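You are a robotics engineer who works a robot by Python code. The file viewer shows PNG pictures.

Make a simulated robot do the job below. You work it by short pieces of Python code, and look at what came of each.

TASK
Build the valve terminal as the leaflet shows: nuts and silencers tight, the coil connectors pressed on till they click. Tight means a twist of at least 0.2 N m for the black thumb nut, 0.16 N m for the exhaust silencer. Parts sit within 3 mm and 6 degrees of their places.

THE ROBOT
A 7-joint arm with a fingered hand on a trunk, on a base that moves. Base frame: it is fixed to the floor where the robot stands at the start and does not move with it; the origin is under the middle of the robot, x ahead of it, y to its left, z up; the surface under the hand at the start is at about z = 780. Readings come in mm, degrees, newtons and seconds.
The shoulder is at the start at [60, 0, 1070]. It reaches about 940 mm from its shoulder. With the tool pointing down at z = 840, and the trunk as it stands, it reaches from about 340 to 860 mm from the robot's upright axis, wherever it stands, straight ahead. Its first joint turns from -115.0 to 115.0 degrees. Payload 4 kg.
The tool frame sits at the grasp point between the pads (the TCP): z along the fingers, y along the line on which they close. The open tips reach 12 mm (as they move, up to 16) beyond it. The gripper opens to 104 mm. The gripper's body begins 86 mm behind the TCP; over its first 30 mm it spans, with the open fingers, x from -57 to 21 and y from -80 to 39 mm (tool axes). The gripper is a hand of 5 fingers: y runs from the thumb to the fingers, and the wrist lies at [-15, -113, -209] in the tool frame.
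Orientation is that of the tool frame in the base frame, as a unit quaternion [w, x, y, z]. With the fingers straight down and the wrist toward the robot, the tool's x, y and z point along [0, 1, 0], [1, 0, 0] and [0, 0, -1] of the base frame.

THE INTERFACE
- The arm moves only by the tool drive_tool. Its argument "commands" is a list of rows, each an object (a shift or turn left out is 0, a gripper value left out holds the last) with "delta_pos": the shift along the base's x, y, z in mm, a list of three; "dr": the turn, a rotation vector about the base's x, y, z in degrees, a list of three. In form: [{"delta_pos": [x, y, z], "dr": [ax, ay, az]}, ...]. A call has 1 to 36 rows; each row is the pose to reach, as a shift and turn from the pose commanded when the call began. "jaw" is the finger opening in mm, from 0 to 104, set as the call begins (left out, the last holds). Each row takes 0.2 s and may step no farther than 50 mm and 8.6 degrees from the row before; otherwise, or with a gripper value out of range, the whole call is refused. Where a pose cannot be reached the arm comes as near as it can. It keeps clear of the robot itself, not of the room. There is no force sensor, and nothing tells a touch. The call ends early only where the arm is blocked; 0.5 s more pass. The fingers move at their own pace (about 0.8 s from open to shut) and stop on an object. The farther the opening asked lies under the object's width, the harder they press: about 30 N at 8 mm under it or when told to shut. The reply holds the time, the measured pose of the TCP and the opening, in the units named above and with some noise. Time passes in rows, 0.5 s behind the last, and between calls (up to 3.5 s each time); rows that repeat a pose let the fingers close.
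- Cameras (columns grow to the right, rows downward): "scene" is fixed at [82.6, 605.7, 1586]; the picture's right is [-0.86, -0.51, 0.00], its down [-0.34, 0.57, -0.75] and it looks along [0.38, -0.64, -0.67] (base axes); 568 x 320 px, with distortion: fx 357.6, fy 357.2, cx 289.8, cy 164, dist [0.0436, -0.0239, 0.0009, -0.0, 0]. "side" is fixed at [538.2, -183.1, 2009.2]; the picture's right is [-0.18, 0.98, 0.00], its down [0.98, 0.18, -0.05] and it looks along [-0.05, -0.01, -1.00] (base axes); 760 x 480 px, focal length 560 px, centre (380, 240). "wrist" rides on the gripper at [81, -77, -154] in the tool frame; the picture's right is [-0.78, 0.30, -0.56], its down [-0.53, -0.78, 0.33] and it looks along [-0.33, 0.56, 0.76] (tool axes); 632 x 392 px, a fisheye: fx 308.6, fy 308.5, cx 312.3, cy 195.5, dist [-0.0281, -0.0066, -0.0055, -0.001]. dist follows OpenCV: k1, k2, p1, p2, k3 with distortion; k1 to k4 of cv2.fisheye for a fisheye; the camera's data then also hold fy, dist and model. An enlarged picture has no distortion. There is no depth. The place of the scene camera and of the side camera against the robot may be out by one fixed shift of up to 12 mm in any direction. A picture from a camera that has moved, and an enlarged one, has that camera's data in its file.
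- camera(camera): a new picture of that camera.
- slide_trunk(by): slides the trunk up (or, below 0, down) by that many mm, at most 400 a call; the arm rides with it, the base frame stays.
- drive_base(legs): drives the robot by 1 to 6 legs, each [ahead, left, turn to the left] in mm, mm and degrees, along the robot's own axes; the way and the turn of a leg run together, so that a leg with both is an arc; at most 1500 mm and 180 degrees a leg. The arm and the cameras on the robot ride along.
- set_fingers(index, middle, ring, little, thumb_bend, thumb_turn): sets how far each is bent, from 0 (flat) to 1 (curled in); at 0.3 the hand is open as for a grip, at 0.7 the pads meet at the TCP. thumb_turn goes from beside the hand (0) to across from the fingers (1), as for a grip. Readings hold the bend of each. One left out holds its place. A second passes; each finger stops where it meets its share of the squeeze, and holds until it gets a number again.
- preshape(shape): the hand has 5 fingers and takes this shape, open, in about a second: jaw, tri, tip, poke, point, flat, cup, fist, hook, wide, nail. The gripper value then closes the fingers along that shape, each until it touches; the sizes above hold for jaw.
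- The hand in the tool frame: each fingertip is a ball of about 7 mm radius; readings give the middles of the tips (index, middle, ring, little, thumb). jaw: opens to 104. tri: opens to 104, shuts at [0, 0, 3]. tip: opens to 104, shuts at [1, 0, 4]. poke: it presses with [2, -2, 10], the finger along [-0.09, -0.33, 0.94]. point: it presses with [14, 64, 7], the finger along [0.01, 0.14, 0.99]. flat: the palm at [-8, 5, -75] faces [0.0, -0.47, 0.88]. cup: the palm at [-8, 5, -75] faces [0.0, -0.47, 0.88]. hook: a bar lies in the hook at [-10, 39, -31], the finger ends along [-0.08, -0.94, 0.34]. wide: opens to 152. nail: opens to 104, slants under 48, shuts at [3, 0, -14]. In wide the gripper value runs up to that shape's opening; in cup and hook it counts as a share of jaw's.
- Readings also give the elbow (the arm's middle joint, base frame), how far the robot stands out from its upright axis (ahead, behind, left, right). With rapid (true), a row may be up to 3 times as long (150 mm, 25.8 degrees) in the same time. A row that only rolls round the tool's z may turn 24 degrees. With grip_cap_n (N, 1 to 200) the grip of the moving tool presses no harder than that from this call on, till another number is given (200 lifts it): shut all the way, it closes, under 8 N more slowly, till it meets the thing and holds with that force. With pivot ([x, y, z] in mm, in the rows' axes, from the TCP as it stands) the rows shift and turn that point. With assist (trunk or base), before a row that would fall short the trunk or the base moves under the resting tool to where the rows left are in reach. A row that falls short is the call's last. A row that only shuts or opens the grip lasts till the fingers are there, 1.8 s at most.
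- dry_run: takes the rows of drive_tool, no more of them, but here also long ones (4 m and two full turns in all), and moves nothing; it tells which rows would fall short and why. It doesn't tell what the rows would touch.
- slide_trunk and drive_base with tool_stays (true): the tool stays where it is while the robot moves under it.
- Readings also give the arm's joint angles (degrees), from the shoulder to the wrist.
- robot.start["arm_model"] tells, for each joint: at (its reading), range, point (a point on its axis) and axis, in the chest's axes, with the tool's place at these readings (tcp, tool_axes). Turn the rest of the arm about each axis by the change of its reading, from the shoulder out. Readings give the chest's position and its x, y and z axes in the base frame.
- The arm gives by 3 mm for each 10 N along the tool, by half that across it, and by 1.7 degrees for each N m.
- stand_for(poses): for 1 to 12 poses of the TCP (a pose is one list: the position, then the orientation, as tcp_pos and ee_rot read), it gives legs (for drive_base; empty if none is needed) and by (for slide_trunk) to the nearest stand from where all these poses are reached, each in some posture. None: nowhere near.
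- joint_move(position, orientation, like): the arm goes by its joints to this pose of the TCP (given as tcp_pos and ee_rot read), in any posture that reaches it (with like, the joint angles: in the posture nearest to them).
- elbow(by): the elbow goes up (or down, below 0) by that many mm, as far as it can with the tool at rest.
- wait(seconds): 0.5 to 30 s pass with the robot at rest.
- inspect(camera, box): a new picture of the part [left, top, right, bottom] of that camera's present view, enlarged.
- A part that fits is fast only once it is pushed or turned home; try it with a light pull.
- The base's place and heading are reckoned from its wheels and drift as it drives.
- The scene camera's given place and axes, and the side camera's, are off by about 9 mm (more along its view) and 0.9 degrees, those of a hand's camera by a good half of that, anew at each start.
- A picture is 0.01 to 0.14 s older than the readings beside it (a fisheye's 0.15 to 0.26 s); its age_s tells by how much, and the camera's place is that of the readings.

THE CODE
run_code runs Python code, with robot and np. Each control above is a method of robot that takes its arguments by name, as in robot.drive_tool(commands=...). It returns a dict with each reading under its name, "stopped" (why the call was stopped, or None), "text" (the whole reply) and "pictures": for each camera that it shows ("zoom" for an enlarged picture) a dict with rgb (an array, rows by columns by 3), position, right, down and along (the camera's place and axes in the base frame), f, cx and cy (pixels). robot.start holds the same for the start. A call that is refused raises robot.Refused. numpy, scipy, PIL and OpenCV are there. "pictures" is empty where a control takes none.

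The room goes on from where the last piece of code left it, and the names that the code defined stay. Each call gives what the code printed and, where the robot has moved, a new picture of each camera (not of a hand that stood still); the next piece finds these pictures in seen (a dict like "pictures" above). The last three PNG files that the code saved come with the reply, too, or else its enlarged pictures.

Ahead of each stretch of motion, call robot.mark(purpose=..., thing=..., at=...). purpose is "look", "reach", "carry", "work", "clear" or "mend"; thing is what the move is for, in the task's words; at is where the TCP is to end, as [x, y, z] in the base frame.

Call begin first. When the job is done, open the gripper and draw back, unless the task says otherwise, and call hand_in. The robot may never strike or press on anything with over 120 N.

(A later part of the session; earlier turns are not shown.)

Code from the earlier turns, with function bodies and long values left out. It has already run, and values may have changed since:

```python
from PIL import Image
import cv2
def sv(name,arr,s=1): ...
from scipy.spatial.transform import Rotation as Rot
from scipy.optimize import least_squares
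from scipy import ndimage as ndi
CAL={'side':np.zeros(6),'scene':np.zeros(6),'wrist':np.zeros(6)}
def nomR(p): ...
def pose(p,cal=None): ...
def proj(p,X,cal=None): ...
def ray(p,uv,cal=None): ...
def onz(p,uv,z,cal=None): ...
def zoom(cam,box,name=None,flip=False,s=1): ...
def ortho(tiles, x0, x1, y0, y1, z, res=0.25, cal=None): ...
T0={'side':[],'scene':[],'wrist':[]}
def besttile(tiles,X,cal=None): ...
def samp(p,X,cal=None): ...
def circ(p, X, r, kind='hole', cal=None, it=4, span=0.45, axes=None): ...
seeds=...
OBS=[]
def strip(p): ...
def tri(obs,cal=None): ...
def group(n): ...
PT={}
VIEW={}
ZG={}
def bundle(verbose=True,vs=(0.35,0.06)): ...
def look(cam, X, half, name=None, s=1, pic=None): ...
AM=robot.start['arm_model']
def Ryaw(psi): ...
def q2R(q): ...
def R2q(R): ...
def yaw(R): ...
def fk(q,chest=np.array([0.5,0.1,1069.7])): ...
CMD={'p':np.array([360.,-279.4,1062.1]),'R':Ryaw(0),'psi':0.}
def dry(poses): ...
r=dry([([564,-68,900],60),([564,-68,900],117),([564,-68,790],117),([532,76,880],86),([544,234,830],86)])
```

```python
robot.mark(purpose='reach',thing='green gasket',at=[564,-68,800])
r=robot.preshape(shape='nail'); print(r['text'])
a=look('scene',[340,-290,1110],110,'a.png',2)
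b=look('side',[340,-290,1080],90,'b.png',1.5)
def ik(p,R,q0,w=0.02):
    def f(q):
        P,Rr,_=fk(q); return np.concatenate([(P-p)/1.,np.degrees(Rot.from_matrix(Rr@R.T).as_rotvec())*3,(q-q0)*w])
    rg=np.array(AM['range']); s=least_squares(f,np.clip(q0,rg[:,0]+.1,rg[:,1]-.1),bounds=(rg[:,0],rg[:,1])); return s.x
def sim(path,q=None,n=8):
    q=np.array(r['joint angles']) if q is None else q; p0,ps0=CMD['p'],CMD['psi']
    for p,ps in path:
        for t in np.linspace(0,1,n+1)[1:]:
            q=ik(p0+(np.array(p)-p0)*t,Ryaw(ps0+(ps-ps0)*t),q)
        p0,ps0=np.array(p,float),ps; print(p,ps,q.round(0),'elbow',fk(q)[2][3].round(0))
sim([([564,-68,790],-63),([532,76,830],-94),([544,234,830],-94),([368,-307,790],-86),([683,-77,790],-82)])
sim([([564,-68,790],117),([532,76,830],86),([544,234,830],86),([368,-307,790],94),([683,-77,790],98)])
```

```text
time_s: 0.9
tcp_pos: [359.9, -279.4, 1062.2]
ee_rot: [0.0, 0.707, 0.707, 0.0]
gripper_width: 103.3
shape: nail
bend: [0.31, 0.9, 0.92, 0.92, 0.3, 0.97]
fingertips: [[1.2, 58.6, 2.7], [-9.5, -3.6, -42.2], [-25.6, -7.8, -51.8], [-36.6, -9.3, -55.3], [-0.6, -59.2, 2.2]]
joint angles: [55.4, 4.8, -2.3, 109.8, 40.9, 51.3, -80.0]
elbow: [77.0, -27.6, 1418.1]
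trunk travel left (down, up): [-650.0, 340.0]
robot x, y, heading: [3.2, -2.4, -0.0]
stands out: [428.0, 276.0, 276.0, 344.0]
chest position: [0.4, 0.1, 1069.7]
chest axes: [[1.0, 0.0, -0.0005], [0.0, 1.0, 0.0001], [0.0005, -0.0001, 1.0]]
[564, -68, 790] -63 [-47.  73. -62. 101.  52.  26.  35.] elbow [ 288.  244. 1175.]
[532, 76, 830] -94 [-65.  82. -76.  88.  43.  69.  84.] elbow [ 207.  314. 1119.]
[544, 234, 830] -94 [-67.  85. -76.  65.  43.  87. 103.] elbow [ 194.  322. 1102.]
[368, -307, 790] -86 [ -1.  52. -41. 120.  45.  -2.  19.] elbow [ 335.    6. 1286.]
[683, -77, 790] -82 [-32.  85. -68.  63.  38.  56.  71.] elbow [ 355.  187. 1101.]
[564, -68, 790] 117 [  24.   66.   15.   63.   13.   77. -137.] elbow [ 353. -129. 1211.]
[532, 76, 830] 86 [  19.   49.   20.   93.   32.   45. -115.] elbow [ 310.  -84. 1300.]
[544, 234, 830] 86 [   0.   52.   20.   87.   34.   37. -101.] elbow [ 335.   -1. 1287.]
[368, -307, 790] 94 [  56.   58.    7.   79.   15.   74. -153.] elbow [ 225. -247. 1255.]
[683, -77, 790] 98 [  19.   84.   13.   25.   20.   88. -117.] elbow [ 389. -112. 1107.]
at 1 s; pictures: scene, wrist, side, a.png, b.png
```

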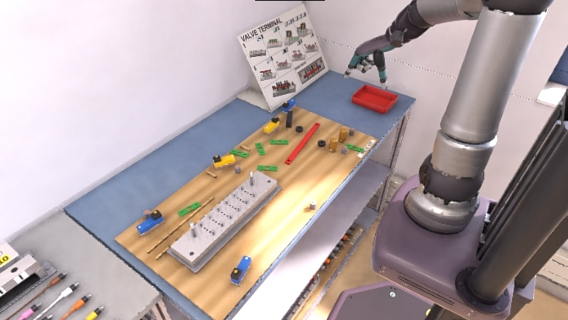

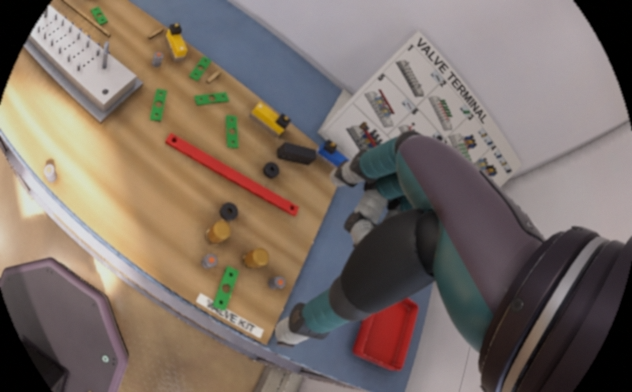

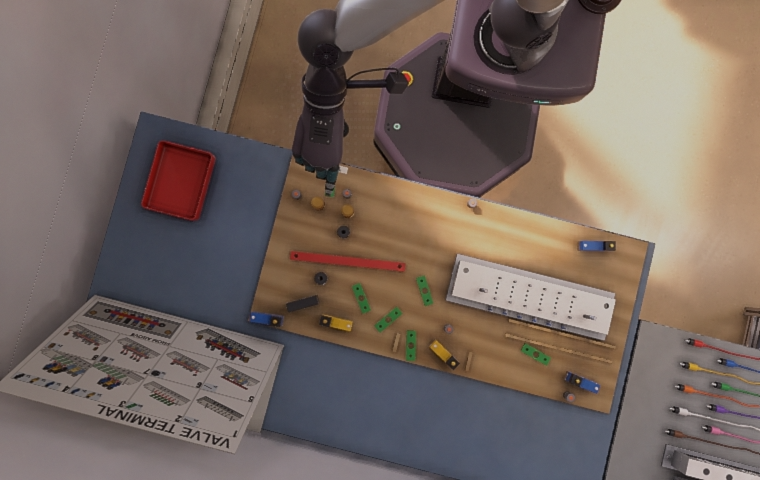

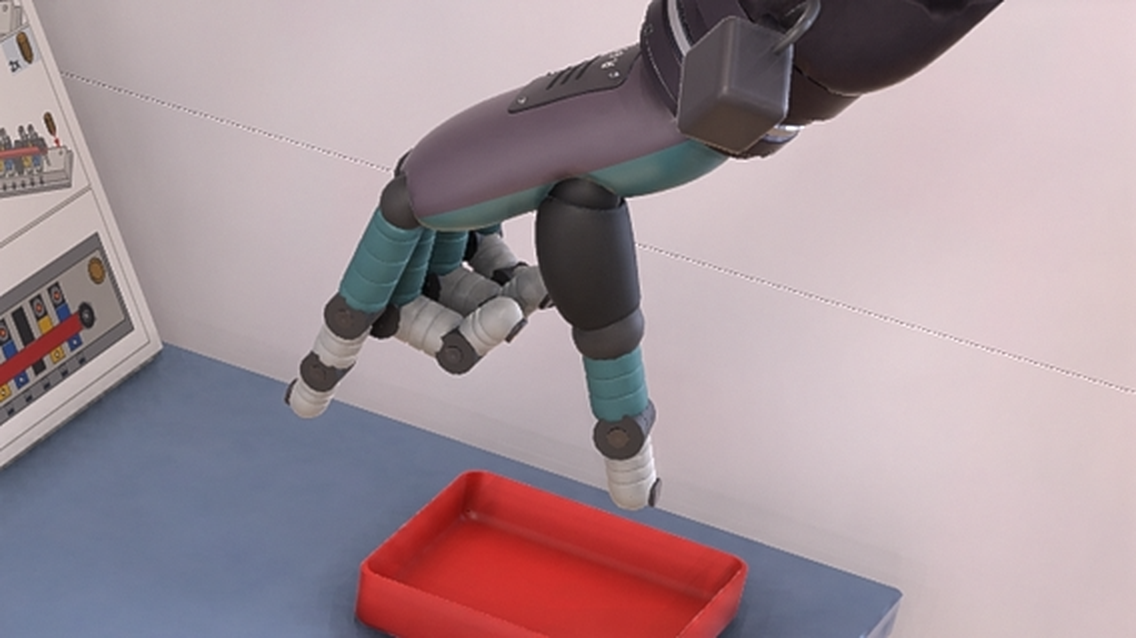

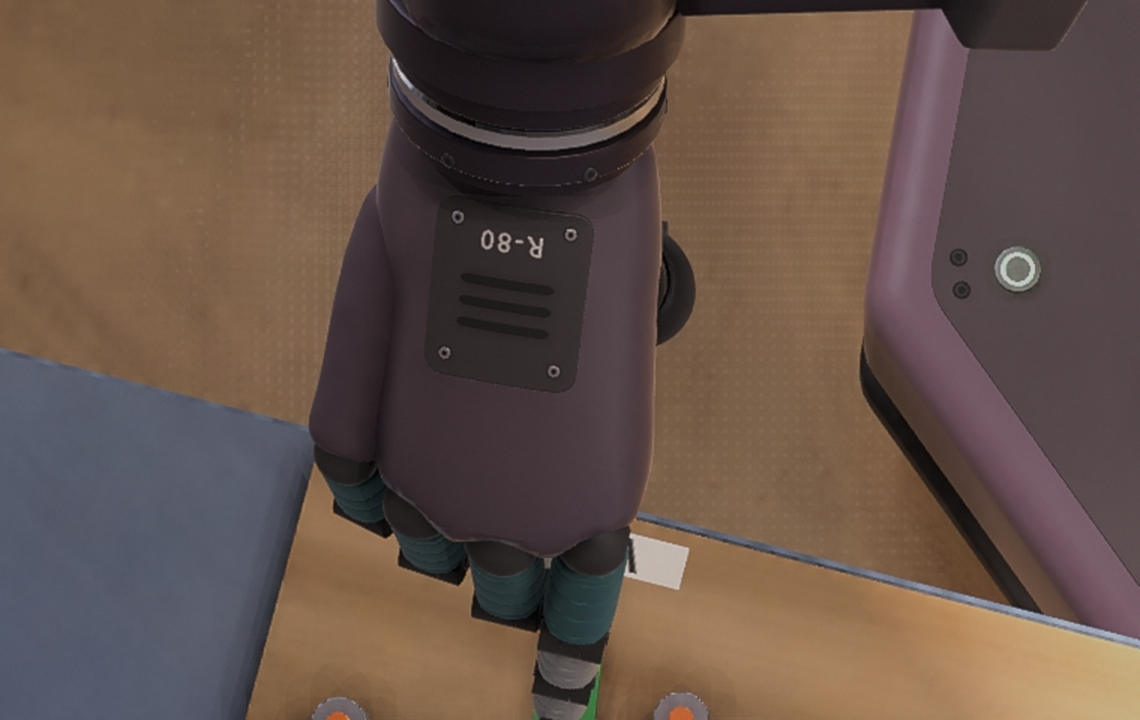

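```python
LOG=[]
def state(r):
    global ST
    ST={k:v for k,v in r.items() if k!='pictures'}; LOG.append((dict(CMD),ST)); return ST
def meas():
    return np.array(ST['tcp_pos']),q2R(ST['ee_rot'])
def show():
    p,R=meas(); e=np.degrees(Rot.from_matrix(R@CMD['R'].T).as_rotvec())
    print('t',ST['time_s'],'stopped',ST['stopped'],'cmd',CMD['p'].round(1),round(CMD['psi'],1),'tcp',p,'err',(p-CMD['p']).round(1),e.round(2),'w',ST['gripper_width'],'q',ST['joint angles'])
    print('   tips',ST['fingertips'][0],ST['fingertips'][4],'bend',ST['bend'])
def send(poses,**kw):
    # poses: list of (p,R,psi); sent in calls of 36 rows at most
    global PIC
    for i in range(0,len(poses),36):
        ch=poses[i:i+36]
        rows=[dict(delta_pos=[round(float(v),3) for v in p-CMD['p']],dr=[round(float(v),4) for v in np.degrees(Rot.from_matrix(R@CMD['R'].T).as_rotvec())]) for p,R,_ in ch]
        r=robot.drive_tool(commands=rows,**(kw if i==0 else {}))
        CMD['p'],CMD['R'],CMD['psi']=np.array(ch[-1][0],float),ch[-1][1],ch[-1][2]
        state(r); PIC={k:dict(v,cam=k) for k,v in r['pictures'].items()}
        if r['stopped'] or 'short' in r['text']:
            print('!!',r['text']); break
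    return r
def path(wps,v=42,w=8.0,blend=30,ease=True,tilt=None):
    # waypoints (x,y,z,psi); corners rounded; even pace with soft start and end
    W=[np.array([*CMD['p'],CMD['psi']])]+[np.array(a,float) for a in wps]
    def dist(a,b): return max(np.linalg.norm((b-a)[:3])/v,abs(b[3]-a[3])/w)
    pts=[W[0]]
    for i in range(1,len(W)-1):
        a,b,c=W[i-1],W[i],W[i+1]
        la,lc=np.linalg.norm((b-a)[:3])+1e-6,np.linalg.norm((c-b)[:3])+1e-6
        A=b+(a-b)*min(0.5 if i>1 else 0.8,blend/la);C=b+(c-b)*min(0.5 if i<len(W)-2 else 0.8,blend/lc)
        for t in np.linspace(0,1,12): pts.append((1-t)**2*A+2*t*(1-t)*b+t*t*C)
    pts.append(W[-1]);pts=np.array(pts)
    s=np.concatenate([[0],np.cumsum([dist(pts[i],pts[i+1])+1e-9 for i in range(len(pts)-1)])])
    n=int(np.ceil(s[-1]-1e-6)); 
    if ease and n>=2:
        n+=2; st=np.ones(n); st[0]=st[-1]=0.35
        if n>3: st[1]=st[-2]=0.75
    else: n=max(n,1); st=np.ones(n)
    ss=np.cumsum(st)/st.sum()*s[-1]
    Q=np.stack([np.interp(ss,s,pts[:,k]) for k in range(4)],1)
    return [(q[:3],Ryaw(q[3]),q[3]) for q in Q]
def go(wps,hold=0,v=42,w=8.0,blend=30,ease=True,**kw):
    P=path(wps,v,w,blend,ease); r=send(P+[P[-1]]*hold,**kw); show(); return r
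def stay(n=1,**kw):
    r=send([(CMD['p'].copy(),CMD['R'],CMD['psi'])]*n,**kw); show(); return r
robot.mark(purpose='reach',thing='green gasket',at=[564,-68,850])
r=go([(540,-100,930,-55),(564,-68,850,-63)],blend=60,jaw=30)
print(r['text'])
```

```text
t 4.4 stopped None cmd [564. -68. 850.] -63.0 tcp [564.8 -66.6 849.9] err [ 0.8  1.4 -0.1] [-0.17  0.2  -0.04] w 30.3 q [-30.6, 46.1, -35.6, 102.3, -23.0, 25.8, 90.0]
   tips [2.2, 22.0, -13.9] [1.9, -22.9, -15.1] bend [0.7, 0.93, 0.95, 0.96, 0.5, 1.0]
time_s: 4.4
tcp_pos: [564.8, -66.6, 849.9]
ee_rot: [0.001, 0.972, 0.233, -0.002]
gripper_width: 30.3
shape: nail
bend: [0.7, 0.93, 0.95, 0.96, 0.5, 1.0]
fingertips: [[2.2, 22.0, -13.9], [-9.8, -4.4, -46.8], [-25.1, -7.2, -55.2], [-35.9, -7.8, -61.1], [1.9, -22.9, -15.1]]
joint angles: [-30.6, 46.1, -35.6, 102.3, -23.0, 25.8, 90.0]
elbow: [276.5, 127.9, 1312.7]
joints allow a turn about the tool's z of: [140.0, -60.0]
trunk travel left (down, up): [-650.0, 340.0]
robot x, y, heading: [3.2, -2.4, -0.0]
stands out: [603.0, 276.0, 276.0, 276.0]
chest position: [1.7, 0.6, 1069.3]
chest axes: [[1.0, 0.0, -0.0016], [0.0, 1.0, -0.001], [0.0016, 0.001, 1.0]]
at 4 s; pictures: scene, wrist, side
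```

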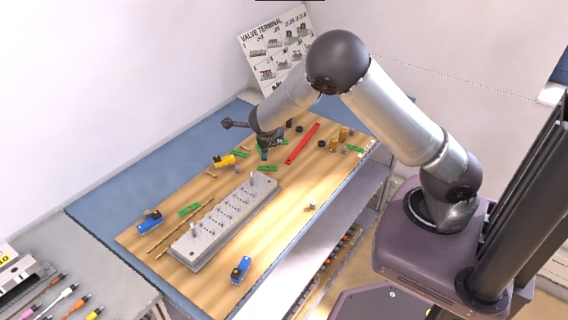

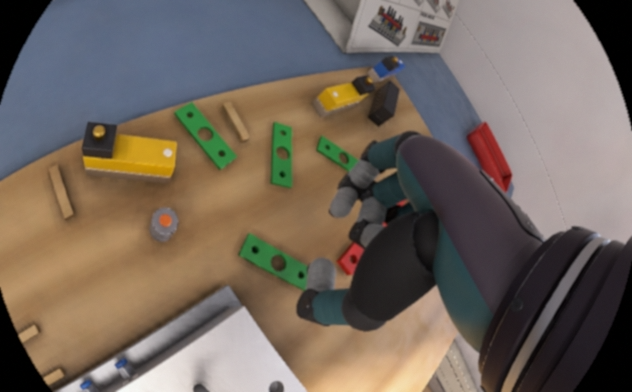

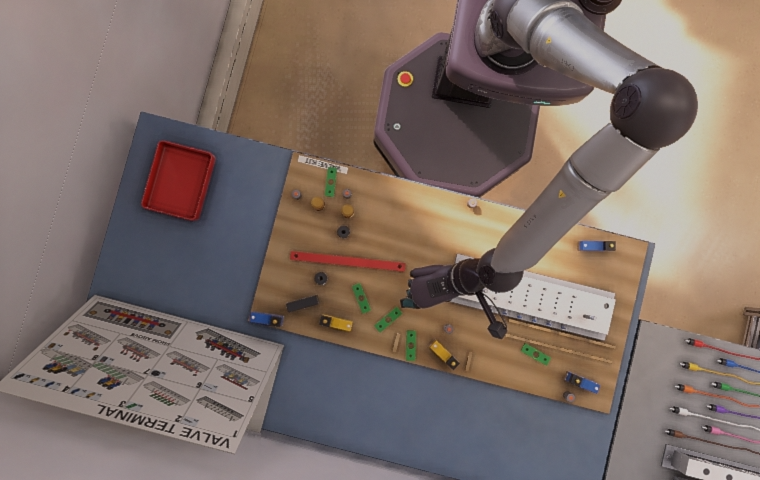

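```python
def overlay(p,pts,name,s=1.5,cal=None,rad=3):
    im=cv2.resize(p['rgb'],None,fx=s,fy=s,interpolation=cv2.INTER_CUBIC)
    for X in pts:
        u,v=proj(p,X,cal)*s
        if abs(u)<5000 and abs(v)<5000: cv2.circle(im,(int(round(u*16-8)),int(round(v*16-8))),rad*16,(255,0,255),1,cv2.LINE_AA,4)
    Image.fromarray(im).save(name)
def wl(X,half,name=None,s=1): return look('wrist',X,half,name,s,pic=PIC['wrist'])
def tool2base(v): p,R=meas(); return p+np.asarray(v,float)@R.T
a=wl([600,-70,800],90)
overlay(a,list(PT.values())+[tool2base(t) for t in ST['fingertips']],'a.png',1.8)
b=wl(tool2base([0,0,-20]),50,'b.png',1.6)
c=look('scene',tool2base([0,0,-40]),70,'c.png',2)
```

```text
Traceback (most recent call last):
  File "code13", line 9, in <module>
    a=wl([600,-70,800],90)
  File "code13", line 7, in wl
    def wl(X,half,name=None,s=1): return look('wrist',X,half,name,s,pic=PIC['wrist'])
                                                                        ~~~^^^^^^^^^
KeyError: 'wrist'
at 4 s; pictures: none, as the robot has not moved
```

```python
def wpic():
    PIC['wrist']=dict(robot.camera(camera='wrist')['pictures']['wrist'],cam='wrist'); return PIC['wrist']
def wl(X,half,name=None,s=1):
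    if 'wrist' not in PIC: wpic()
    return look('wrist',X,half,name,s,pic=PIC['wrist'])
a=wl([600,-70,800],90)
overlay(a,list(PT.values())+[tool2base(t) for t in ST['fingertips']],'a.png',1.8)
b=wl(tool2base([0,0,-20]),50,'b.png',1.6)
c=look('scene',tool2base([0,0,-40]),70,'c.png',2)
p,R=meas(); print((a['position']-p)@R, R.T@nomR(a))
```

```text
[  80.49790126  -78.0391539  -155.33141456] [[-0.77719826 -0.53453841 -0.33201138]
 [ 0.29686475 -0.77668751  0.55554283]
 [-0.55482807  0.33320445  0.76232579]]
at 4 s; pictures: a.png, b.png, c.png
```

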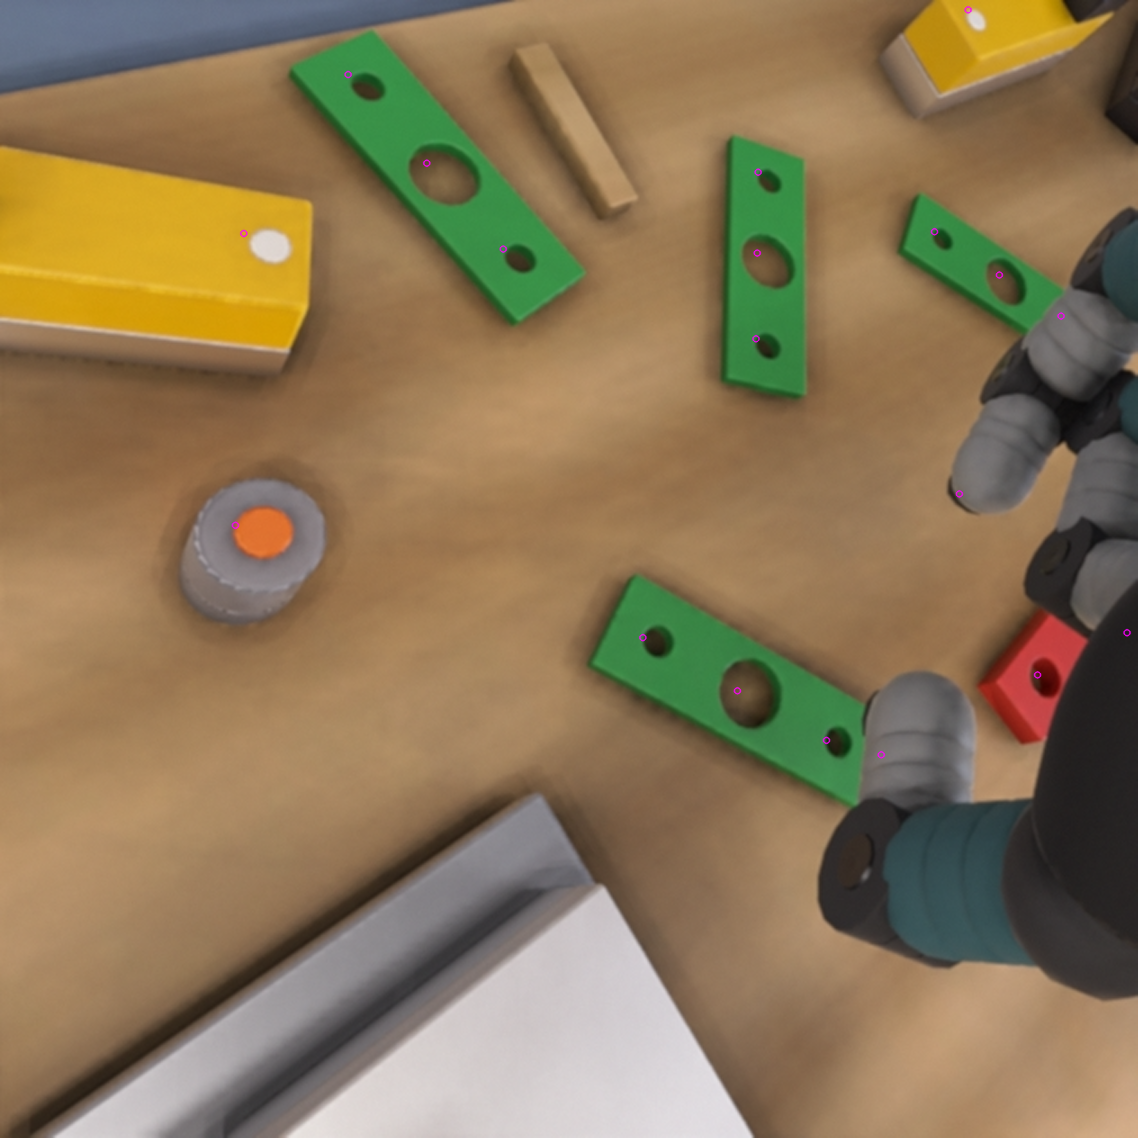

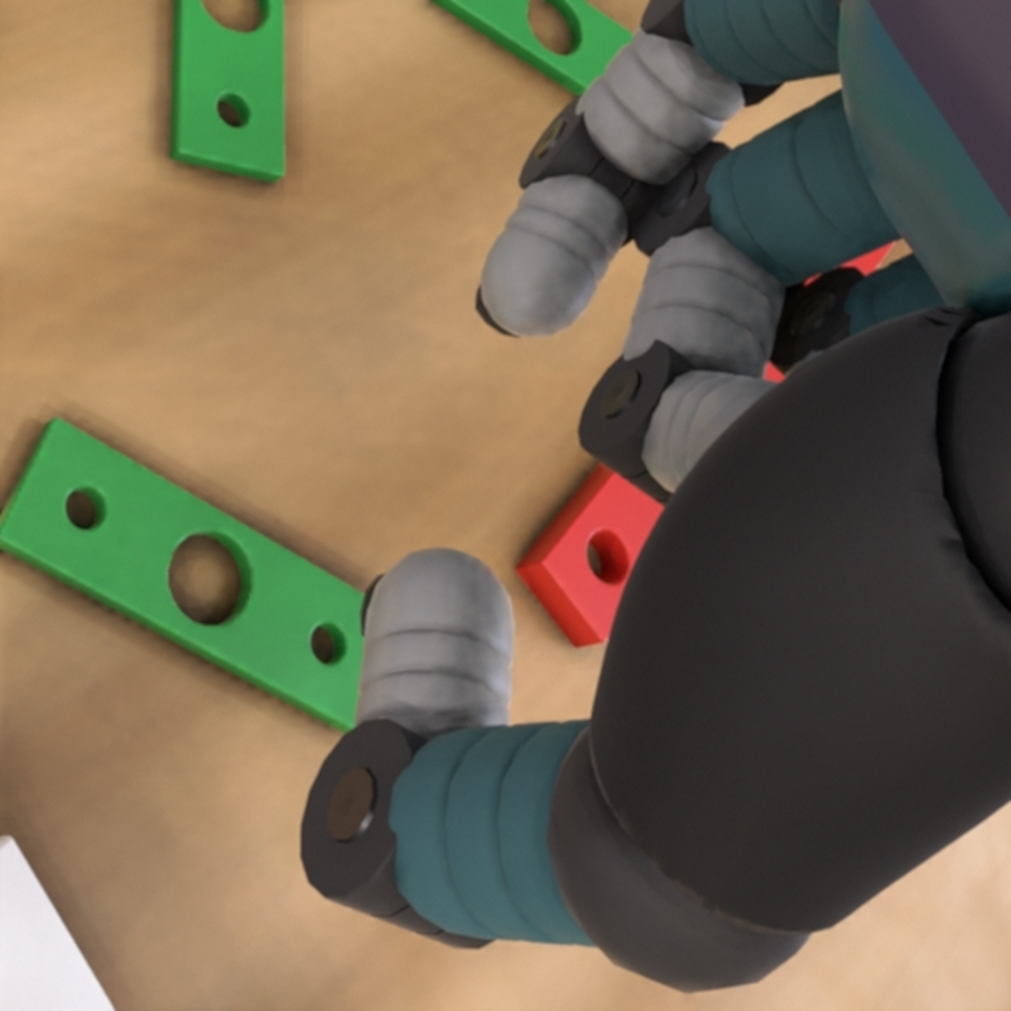

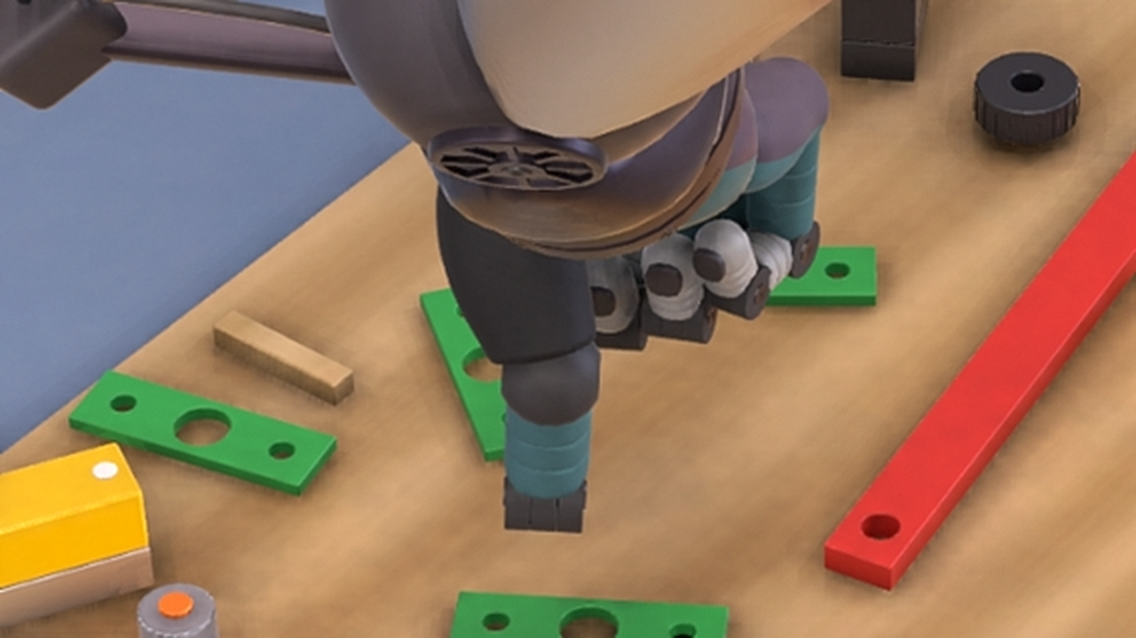

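```python
RAD={n:s[0] for n,s in seeds.items()}; KIND={n:s[1] for n,s in seeds.items()}
for n in RAD:
    if n[0]=='n': RAD[n]=4.6;KIND[n]='hole'
    if n[0]=='g': RAD[n]=7.05 if n[-1]=='c' else 3.15
def search(p,X,r,kind,rng=5,cal=None,step=0.4):
    th=np.linspace(0,2*np.pi,32,endpoint=False);D=np.stack([np.cos(th),np.sin(th),0*th],1)
    g=np.arange(-rng,rng+1e-6,step);G=np.stack(list(np.meshgrid(g,g,indexing='ij'))+[np.zeros((len(g),len(g)))],-1).reshape(-1,3)
    d=min(0.7,r*0.25)
    o=samp(p,X+G[:,None]+D[None]*(r+d),cal);i=samp(p,X+G[:,None]+D[None]*(r-d),cal)
    u=o if kind=='hole' else i
    sc=np.sqrt(np.linalg.norm(o-i,axis=-1)).mean(1)**2-1.0*np.linalg.norm(u-np.median(u,1)[:,None],axis=-1).mean(1)
    k=sc.argmax(); return X+G[k],sc[k]
def feat(X,r,kind,rng=4,cam='wrist',tile=None):
    if tile is None:
        tile=wl(X,max(r+rng+8,22)) if cam=='wrist' else look(cam,X,40)
    X1,sc=search(tile,np.array(X,float),r,kind,rng)
    X2,r2,e=circ(tile,X1,r,kind,span=0.25)
    return X2,r2,e,sc,tile
NV=[0]
def addview(names,rng=4,dry=False):
    NV[0]+=1; v=f'wrist{NV[0]:02d}'; w=wpic(); out=[]
    for n in names:
        u=proj(w,PT[n]); q=(PT[n]-pose(w)[0])@pose(w)[1]
        if not(15<u[0]<617 and 12<u[1]<380) or q[2]/np.linalg.norm(q)<0.5: continue
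        X,r,e,sc,t=feat(PT[n],RAD[n],KIND[n],rng)
        ok=abs(r-RAD[n])<0.12*RAD[n]+0.1 and e<0.14 and sc>12
        out.append(f"{n}{'' if ok else '(x)'} {(X-PT[n])[:2].round(2)} r{r:.2f} e{e:.2f} s{sc:.0f}")
        if ok and not dry: OBS.append(dict(n=n,p=strip(t),uv=proj(t,X),r=r,e=e,view=v))
    print('; '.join(out)); return v
addview(['g1a','g1b','g1c','g2b','g2c','g3a','g3b','g3c','g4a','g4b','g4c','barB','c4','y2d','y1d','sA'],6)
r=bundle()
b=wl(tool2base([0,0,-20]),50)
overlay(b,[tool2base(t) for t in ST['fingertips']],'a.png',1.6)
```

```text
g1a [-1.93 -2.01] r3.09 e0.06 s95; g1b [-2.36 -2.15] r3.07 e0.05 s92; g1c [-2.09 -2.1 ] r6.83 e0.07 s74; g2b [-2.66 -0.86] r3.01 e0.04 s77; g2c [-2.43 -0.71] r6.81 e0.05 s54; g3a [-2.73 -1.56] r3.02 e0.05 s87; g3b [-3.05 -1.26] r2.99 e0.03 s70; g3c [-2.88 -1.35] r6.82 e0.07 s59; g4a [-3.14 -1.95] r3.05 e0.05 s86; g4b [-3.47 -2.02] r3.02 e0.03 s73; g4c [-3.24 -1.94] r6.85 e0.06 s57; barB [-1.84 -1.46] r4.56 e0.04 s108; c4 [-2.77 -2.56] r3.93 e0.04 s118; y2d [-3.29 -2.36] r2.87 e0.03 s178; y1d [-3.12 -0.42] r2.91 e0.05 s196
side [ 3.66 -1.2   7.45  0.09  0.6   0.64] sd [1.41 1.97 3.97 0.08 0.06 0.23]
scene [ 3.94 15.08 -6.38 -0.87 -0.13 -0.84] sd [4.45 2.66 3.71 0.03 0.17 0.16]
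wrist [-1.14  2.68 -6.3  -0.3  -0.44  0.28] sd [2.11 1.73 2.6  0.14 0.09 0.18]
scene0 50 rms 0.065 max 0.19 []
side0 48 rms 0.048 max 0.19 []
wrist0 50 rms 0.06 max 0.28 [-0.06  0.12  0.12 -0.02 -0.02 -0.  ]
wrist01 15 rms 0.026 max 0.06 [ 0.04 -0.09 -0.17  0.01  0.01  0.01]
{'B': np.float64(798.2), 'C': np.float64(816.05), 'G': np.float64(794.29), 'M': np.float64(826.49), 'N': np.float64(805.84), 'V': np.float64(821.19)} sd [3.32 3.31 3.32 3.31 3.32 3.31]
h21 [533.22 143.16 826.49] [1.98 1.42 3.31]
at 4 s; pictures: a.png
```

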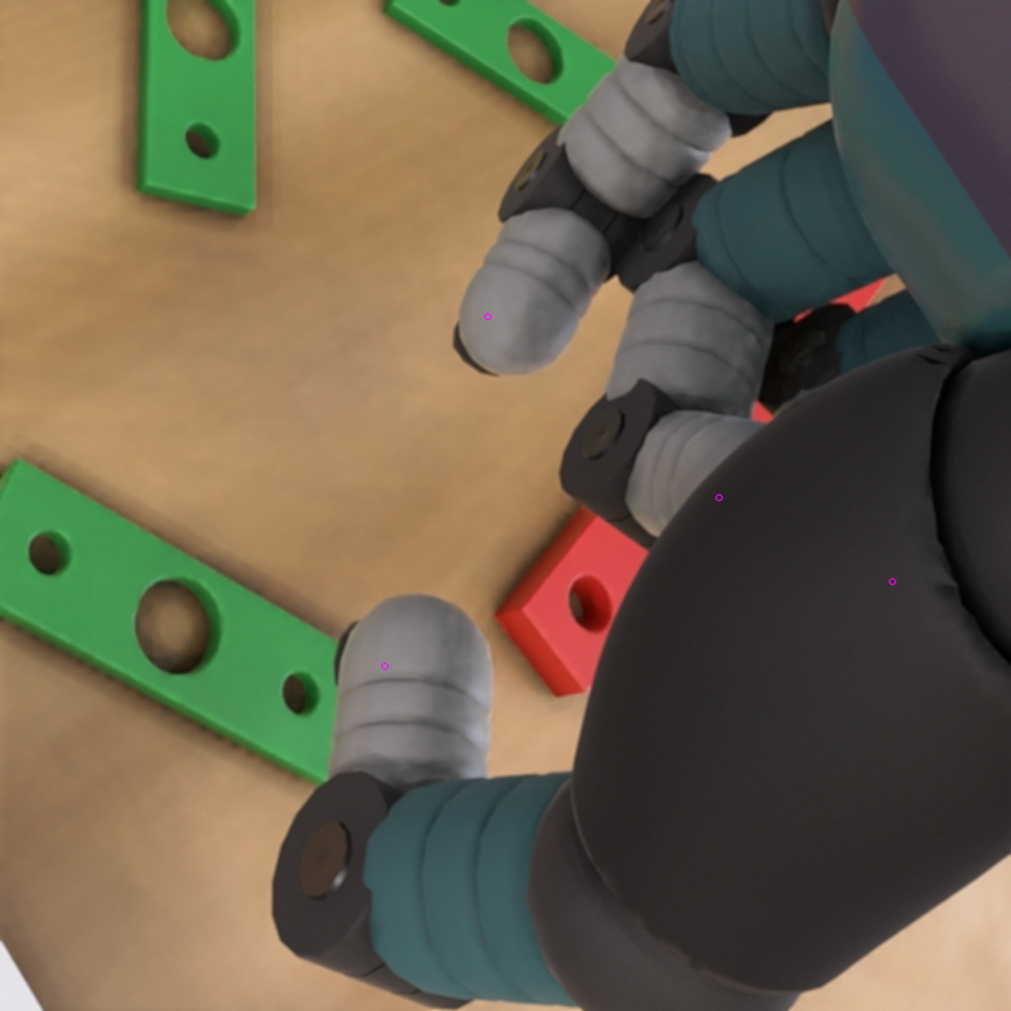

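```python
bT=b
S0=robot.start; p0=np.array(S0['tcp_pos']);R0=q2R(S0['ee_rot'])
tips0=[p0+R0@np.array(t) for t in S0['fingertips']]
def crop(p,X,h,s):
    u,v=proj(p,X);M=np.array([[s,0,-s*(u-h)],[0,s,-s*(v-h)]]);M[:,2]+=0.5*s-0.5
    q=dict(p);q['rgb']=cv2.warpAffine(p['rgb'],M,(int(2*h*s),int(2*h*s)),flags=cv2.INTER_CUBIC);q['f']=p['f']*s;q['cx']=(p['cx']-u+h)*s;q['cy']=(p['cy']-v+h)*s;q.pop('fy',None)
    return q
def mark(q,pts,col=(255,0,255),rad=2):
    im=q['rgb'].copy()
    for X in pts:
        u,v=proj(q,X)
        if abs(u)<5000 and abs(v)<5000: cv2.circle(im,(int(round(u*16-8)),int(round(v*16-8))),rad*16,col,1,cv2.LINE_AA,4)
    return im
def sph(p,X,r,n=40):
    d=X-pose(p)[0];d/=np.linalg.norm(d);e1=np.cross(d,[0,0,1]);e1/=np.linalg.norm(e1);e2=np.cross(d,e1);t=np.linspace(0,2*np.pi,n,endpoint=False)
    return X+r*(np.cos(t)[:,None]*e1+np.sin(t)[:,None]*e2)
cs=[crop(besttile(T0['wrist'],tips0[0]),tips0[0],100,2.5),crop(besttile(T0['wrist'],tips0[4]),tips0[4],125,2),
    crop(bT,tool2base(ST['fingertips'][0]),100,2.5),crop(bT,tool2base(ST['fingertips'][4]),100,2.5),
    crop(besttile(T0['scene'],tips0[0]),tips0[0],25,10),crop(besttile(T0['side'],tips0[0]),tips0[0],50,5)]
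Xs=[tips0[0],tips0[4],tool2base(ST['fingertips'][0]),tool2base(ST['fingertips'][4]),tips0[0],tips0[0]]
ims=[mark(c,list(sph(c,X,r))+[X],rad=1) for c,X,r in zip(cs,Xs,[7,8,7,8,7,7])]
sv('a.png',np.vstack([np.hstack(ims[:3]),np.hstack(ims[3:])]))
```

```text
at 4 s; pictures: a.png
```

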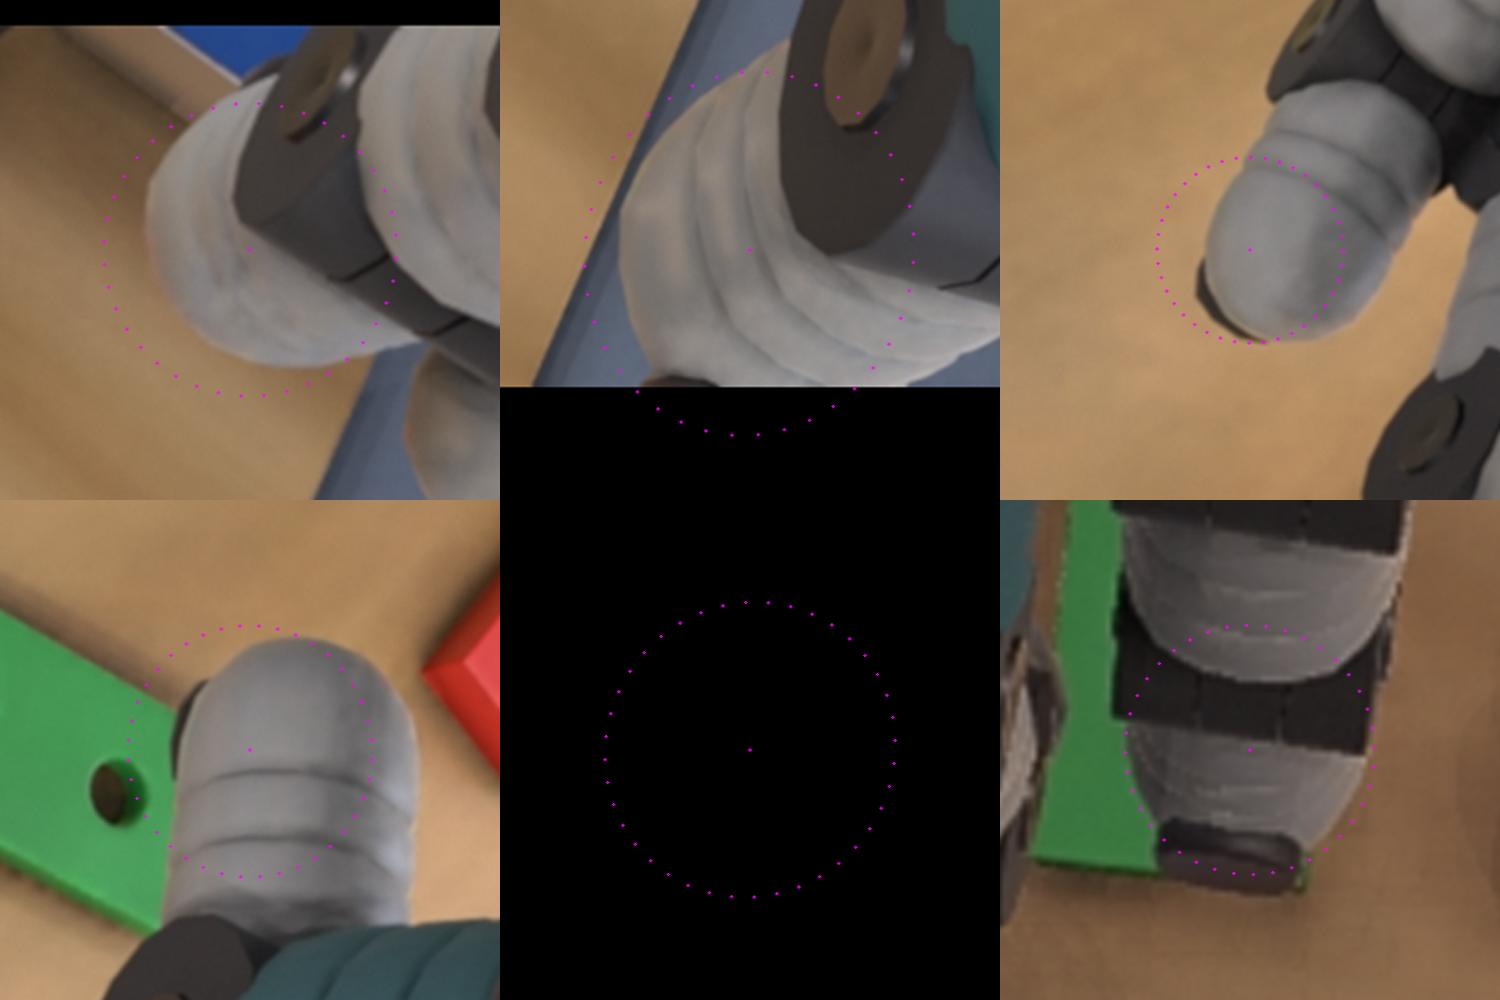

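```python
cT=np.array([81.3,-76.8,-154.1]); RcT=Ryaw(0).T@nomR(S0['pictures']['wrist'])
def tpose(w=None):
    if w is None: w=PIC['wrist'] if 'wrist' in PIC else wpic()
    R=nomR(w)@RcT.T; return np.array(w['position'])-R@cT,R
def tool2base(v): p,R=tpose(); return p+np.asarray(v,float)@R.T
pS,RS=tpose(S0['pictures']['wrist'])
FIX=[dict(p=strip(cs[0]),uv=(292,222),X=pS+RS@S0['fingertips'][0],s=0.8),dict(p=strip(cs[1]),uv=(285,235),X=pS+RS@S0['fingertips'][4],s=0.8),
     dict(p=strip(cs[2]),uv=(297,248),X=tool2base(ST['fingertips'][0]),s=0.5),dict(p=strip(cs[3]),uv=(297,258),X=tool2base(ST['fingertips'][4]),s=0.5),
     dict(p=strip(cs[5]),uv=(245,255),X=pS+RS@S0['fingertips'][0],s=0.8)]
def fixres(cal):
    o=[]
    for f in FIX:
        C,d=ray(f['p'],f['uv'],cal);e1=np.cross(d,[0.3,0.5,0.1]);e1/=np.linalg.norm(e1);e2=np.cross(d,e1)
        o+=[(f['X']-C)@e1/f['s'],(f['X']-C)@e2/f['s']]
    return np.array(o)
def bundle(verbose=True,vs=(0.3,0.05),usefix=1.0):
    names=sorted({o['n'] for o in OBS}); groups=sorted({group(n) for n in names if group(n)})
    views=sorted({o['view'] for o in OBS if o['p']['cam']=='wrist'})
    x0=[CAL['side'],CAL['scene'],CAL['wrist']]+[VIEW.get(v,np.zeros(6)) for v in views]
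    P0={}
    for n in names:
        ob=[o for o in OBS if o['n']==n]
        P0[n]=PT[n] if n in PT else (tri(ob) if len({o['view'] for o in ob})>1 else onz(ob[0]['p'],ob[0]['uv'],ZG[group(n)]))
    x0+=[np.array([np.mean([P0[n][2] for n in names if group(n)==g]) for g in groups])]+[P0[n] for n in names]
    x0=np.concatenate(x0); nv=len(views); o0=18+6*nv; o1=o0+len(groups)
    C0=np.array([o['p']['position'] for o in OBS]);R0=np.array([nomR(o['p']) for o in OBS])
    xy=np.array([[(o['uv'][0]-o['p']['cx'])/o['p']['f'],(o['uv'][1]-o['p']['cy'])/o['p']['f'],1] for o in OBS]); xy/=np.linalg.norm(xy,axis=1)[:,None]
    ci=np.array([['side','scene','wrist'].index(o['p']['cam']) for o in OBS]); vi=np.array([views.index(o['view']) if o['view'] in views else nv for o in OBS])
    pi=np.array([names.index(o['n']) for o in OBS]); sg=np.array([0.03+max(o['e'],0.04) for o in OBS])
    gi=[(i,groups.index(group(n))) for i,n in enumerate(names) if group(n)]; gi=np.array(gi)
    e1=np.cross(xy,[0,1,0]);e1/=np.linalg.norm(e1,axis=1)[:,None];e2=np.cross(xy,e1)
    def res(x,raw=False):
        c=x[:18].reshape(3,6);v=np.vstack([x[18:o0].reshape(nv,6),np.zeros(6)]);P=x[o1:].reshape(-1,3)
        cc=c[ci]+v[vi]
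        C=C0+np.einsum('nij,nj->ni',R0,cc[:,:3]);R=R0@Rot.from_rotvec(np.radians(cc[:,3:])).as_matrix()
        q=np.einsum('ni,nij->nj',P[pi]-C,R)
        r=np.stack([(q*e1).sum(1),(q*e2).sum(1)],1)
        if raw: return r
        pr=np.concatenate([c[0]/np.array([10,10,14,.7,.7,.7]),c[1]/np.array([10,10,14,.7,.7,.7]),c[2]/np.array([4,4,6,.4,.4,.4]),(v[:nv]/np.array([vs[0]]*3+[vs[1]]*3)).ravel()])
        r=(r/sg[:,None]).ravel(); r=np.sign(r)*np.sqrt(2*4*(np.sqrt(1+r*r/4)-1))
        return np.concatenate([r,pr,(P[gi[:,0],2]-x[o0:o1][gi[:,1]])/0.05,usefix*fixres(dict(side=c[0],scene=c[1],wrist=c[2]))])
    s=least_squares(res,x0,method='lm' ,x_scale='jac',xtol=1e-6,ftol=1e-6)
    x=s.x
    for i,k in enumerate(['side','scene','wrist']): CAL[k]=x[6*i:6*i+6].copy()
    for i,v in enumerate(views): VIEW[v]=x[18+6*i:24+6*i].copy()
    for i,g in enumerate(groups): ZG[g]=float(x[o0+i])
    for i,n in enumerate(names): PT[n]=x[o1+3*i:o1+3*i+3].copy()
    sd=np.sqrt(np.diag(np.linalg.inv(s.jac.T@s.jac)))
    r=res(x,True)
    if verbose:
        for i,k in enumerate(['side','scene','wrist']): print(k,CAL[k].round(2),'sd',sd[6*i:6*i+6].round(2))
        for v in sorted({o['view'] for o in OBS}):
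            k=[o['view']==v for o in OBS]; print(v,sum(k),'rms',np.sqrt((r[k]**2).mean()).round(3),'max',np.abs(r[k]).max().round(2),VIEW.get(v,np.zeros(0)).round(2))
        print({g:round(ZG[g],2) for g in groups},'sd',sd[o0:o1].round(2)[0],'fix',fixres(CAL).round(1))
        i=names.index('h21');print('h21',PT['h21'].round(2),sd[o1+3*i:o1+3*i+3].round(2),'pitch',np.linalg.norm(PT['h51']-PT['h01'])/5,'gasket',np.linalg.norm(PT['g1a']-PT['g1b']))
    return r
r=bundle()
print(PT['g1c'],tpose()[0])
```

```text
side [ 4.92 -2.2   6.59  0.04  0.6   0.78] sd [1.05 1.4  2.14 0.07 0.05 0.11]
scene [ 1.52 17.79 -9.11 -0.88 -0.04 -0.74] sd [1.95 0.73 2.24 0.03 0.08 0.07]
wrist [-3.66  3.41 -5.99 -0.38 -0.4   0.39] sd [0.34 0.52 1.07 0.08 0.06 0.09]
scene0 50 rms 0.065 max 0.18 []
side0 48 rms 0.05 max 0.2 []
wrist0 50 rms 0.062 max 0.33 [ 0.01 -0.02 -0.06 -0.01 -0.01  0.01]
wrist01 15 rms 0.024 max 0.05 [ 0.05  0.08  0.04 -0.    0.01  0.  ]
{'B': 795.36, 'C': 813.26, 'G': 791.43, 'M': 823.74, 'N': 802.99, 'V': 818.42} sd 0.77 fix [ 0.3 -0.3 -0.1  0.7 -0.2 -0.8  0.4  0.1 -1.   0.4]
h21 [533.83 145.23 823.74] [0.77 0.85 0.77] pitch 32.04262038290644 gasket 44.11786878778973
[560.23261673 -64.3939744  791.41976389] [563.84968794 -65.71085652 850.95449028]
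at 4 s; pictures: none, as the robot has not moved
```

```python
def sweep(tA,tB,x0,x1,y0,y1,zs,res=0.3):
    sc=[]
    for z in zs:
        A=ortho(tA,x0,x1,y0,y1,z,res).astype(float).mean(2);B=ortho(tB,x0,x1,y0,y1,z,res).astype(float).mean(2)
        A=ndi.gaussian_filter(A,1.5)-ndi.gaussian_filter(A,8);B=ndi.gaussian_filter(B,1.5)-ndi.gaussian_filter(B,8)
        sc.append((A*B).sum()/np.sqrt((A*A).sum()*(B*B).sum()))
    return zs[int(np.argmax(sc))],max(sc)
print('label',sweep(T0['scene'],T0['wrist'],325,345,-375,-325,np.arange(782,794,0.2)))
U=(PT['h51']-PT['h01']);U/=np.linalg.norm(U);V=np.array([U[1],-U[0],0]);Zv=np.array([0,0,1.])
MC=np.mean([PT[f'h{i}{j}'] for i in range(6) for j in range(3)],0)
def M(u,v,h=0): return MC+u*U+v*V+h*Zv
print(MC,U,[( (PT[n]-MC)@U,(PT[n]-MC)@V) for n in('sA','sB')])
def ring(X,r,n=24):
    t=np.linspace(0,2*np.pi,n,endpoint=False);return list(np.array(X)+r*np.stack([np.cos(t),np.sin(t),0*t],1))
ims=[]
for cam,h,s in(('scene',90,3),('side',90,3)):
  row=[]
  for X,pts in((M(-112,8,30),ring(M(-112,8,0),4)+ring(M(-112,8,58),3)),(M(112,8,30),ring(M(112,8,0),4)+ring(M(112,8,58),3)),(M(80,0,7),ring(M(80,22,0),2.5)+ring(M(80,22,14),1.2)+ring(M(80,-22,0),2.5)+ring(M(80,-22,14),1.2))):
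    c=crop(besttile(T0[cam],X),X,h,s); row.append(mark(c,pts,rad=1))
  ims.append(np.hstack(row))
sv('a.png',np.vstack(ims))
g=wl(PT['g1c'],40); o=ortho([g],520,600,-104,-24,ZG['G'],0.1); sv('b.png',o)
```

```text
label (np.float64(787.8000000000013), np.float64(0.9870416488280543))
[535.06727394 161.19270728 823.74299621] [0.07927904 0.99685246 0.00006202] [(np.float64(-152.2763377437933), np.float64(-20.216039471392918)), (np.float64(152.20484391535948), np.float64(-20.160594358432313))]
at 4 s; pictures: a.png, b.png
```

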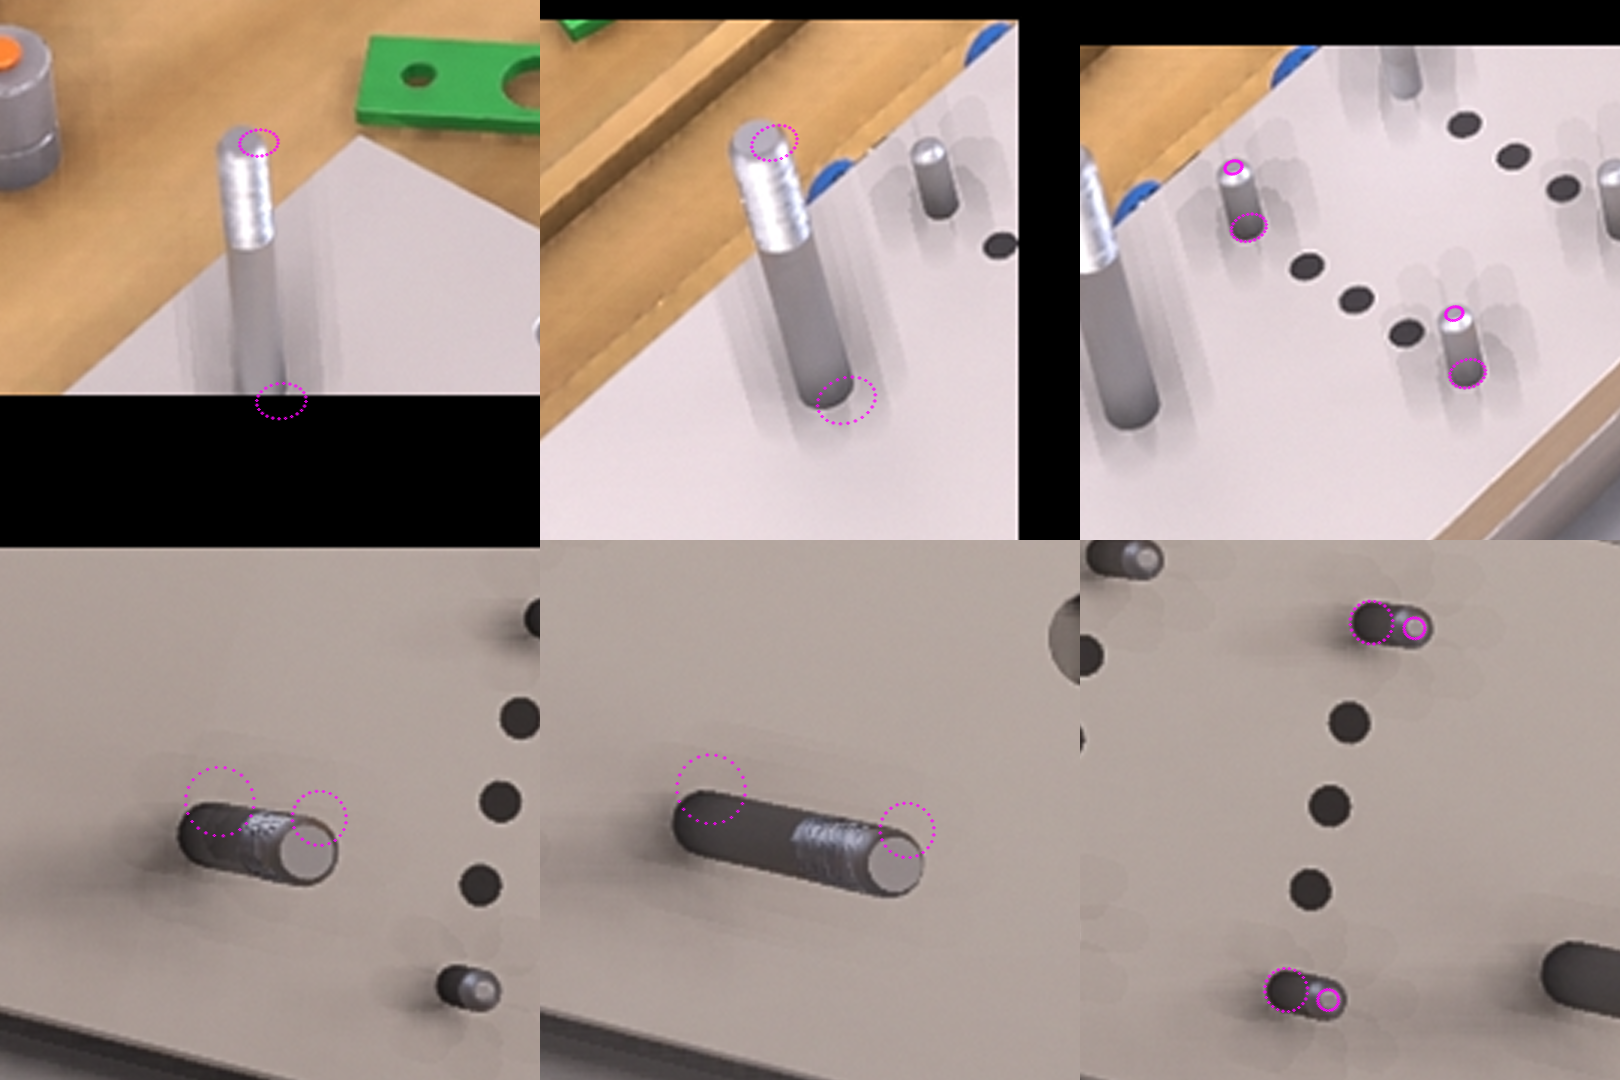

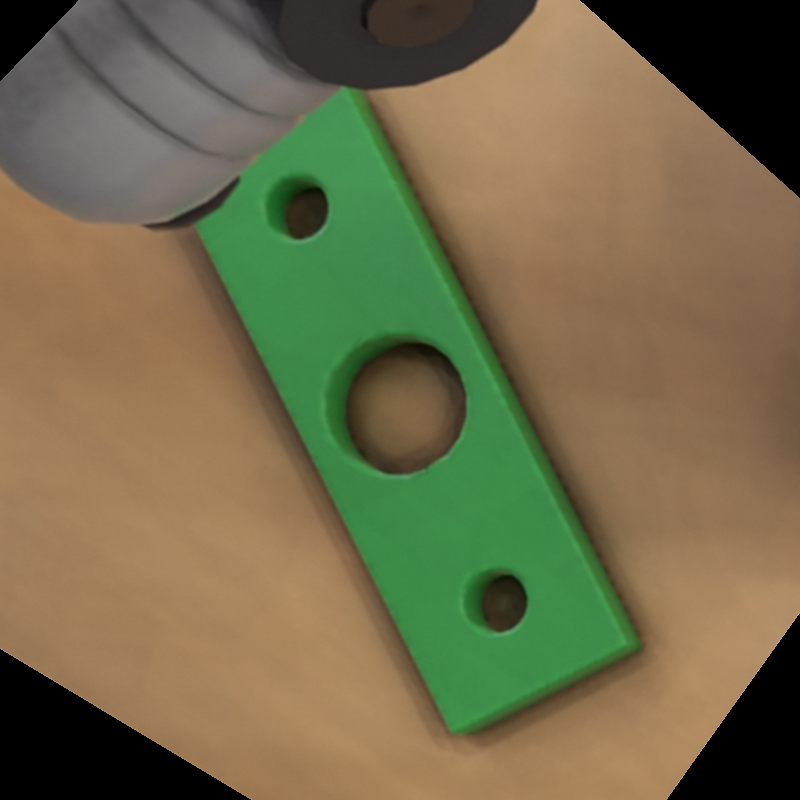

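```python
ZB=787.8
def ang(v): return np.degrees(np.arctan2(v[1],v[0]))
def near(a,ref,per=180): return a+per*np.round((ref-a)/per)
def offs():
    # true tool pose minus commanded
    p,R=tpose(); return p-CMD['p'], np.degrees(Rot.from_matrix(R@CMD['R'].T).as_rotvec())
def gk(n): return PT[n+'c'].copy(),ang(PT[n+'b']-PT[n+'a'])
c,a=gk('g1'); psi=near(a+90,-63); dp,dr=offs(); print(c,a,psi,dp,dr)
tgt=c-Ryaw(psi)@[2.3,0,0]; tgt[2]=780.5
q=tgt-dp
robot.mark(purpose='reach',thing='green gasket',at=[float(v) for v in tgt])
P=path([(q[0],q[1],q[2]+35,psi-dr[2]),(q[0],q[1],q[2]+8,psi-dr[2])],v=25,blend=15)
P+=[(np.array([q[0],q[1],q[2]+h]),Ryaw(psi-dr[2]),psi-dr[2]) for h in(5,2.5,1,0)]
r=send(P);show();print(tpose()[0],tgt,offs())
b=wl(tool2base([0,0,-10]),45,'a.png',1.6)
```

```text
[560.23261673 -64.3939744  791.41976389] 26.73358946509229 -63.266410534907706 [-0.15031206  2.28914348  0.95449028] [-0.11037733  0.07793904 -0.0372125 ]
t 6.5 stopped None cmd [558.3 -67.7 779.5] -63.2 tcp [558.3 -67.6 780.6] err [-0.   0.1  1.1] [-0.16  0.2   0.19] w 30.3 q [-31.2, 56.5, -36.0, 102.1, -21.0, 17.8, 94.7]
   tips [2.2, 22.0, -13.9] [1.9, -22.9, -15.1] bend [0.7, 0.93, 0.95, 0.96, 0.5, 1.0]
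[558.68544736 -65.380511   782.12487106] [558.17846874 -65.42861251 780.5       ] (array([0.35666655, 2.33724499, 2.57936134]), array([-0.09251424,  0.08269885,  0.21809851]))
at 7 s; pictures: scene, wrist, side, a.png
```

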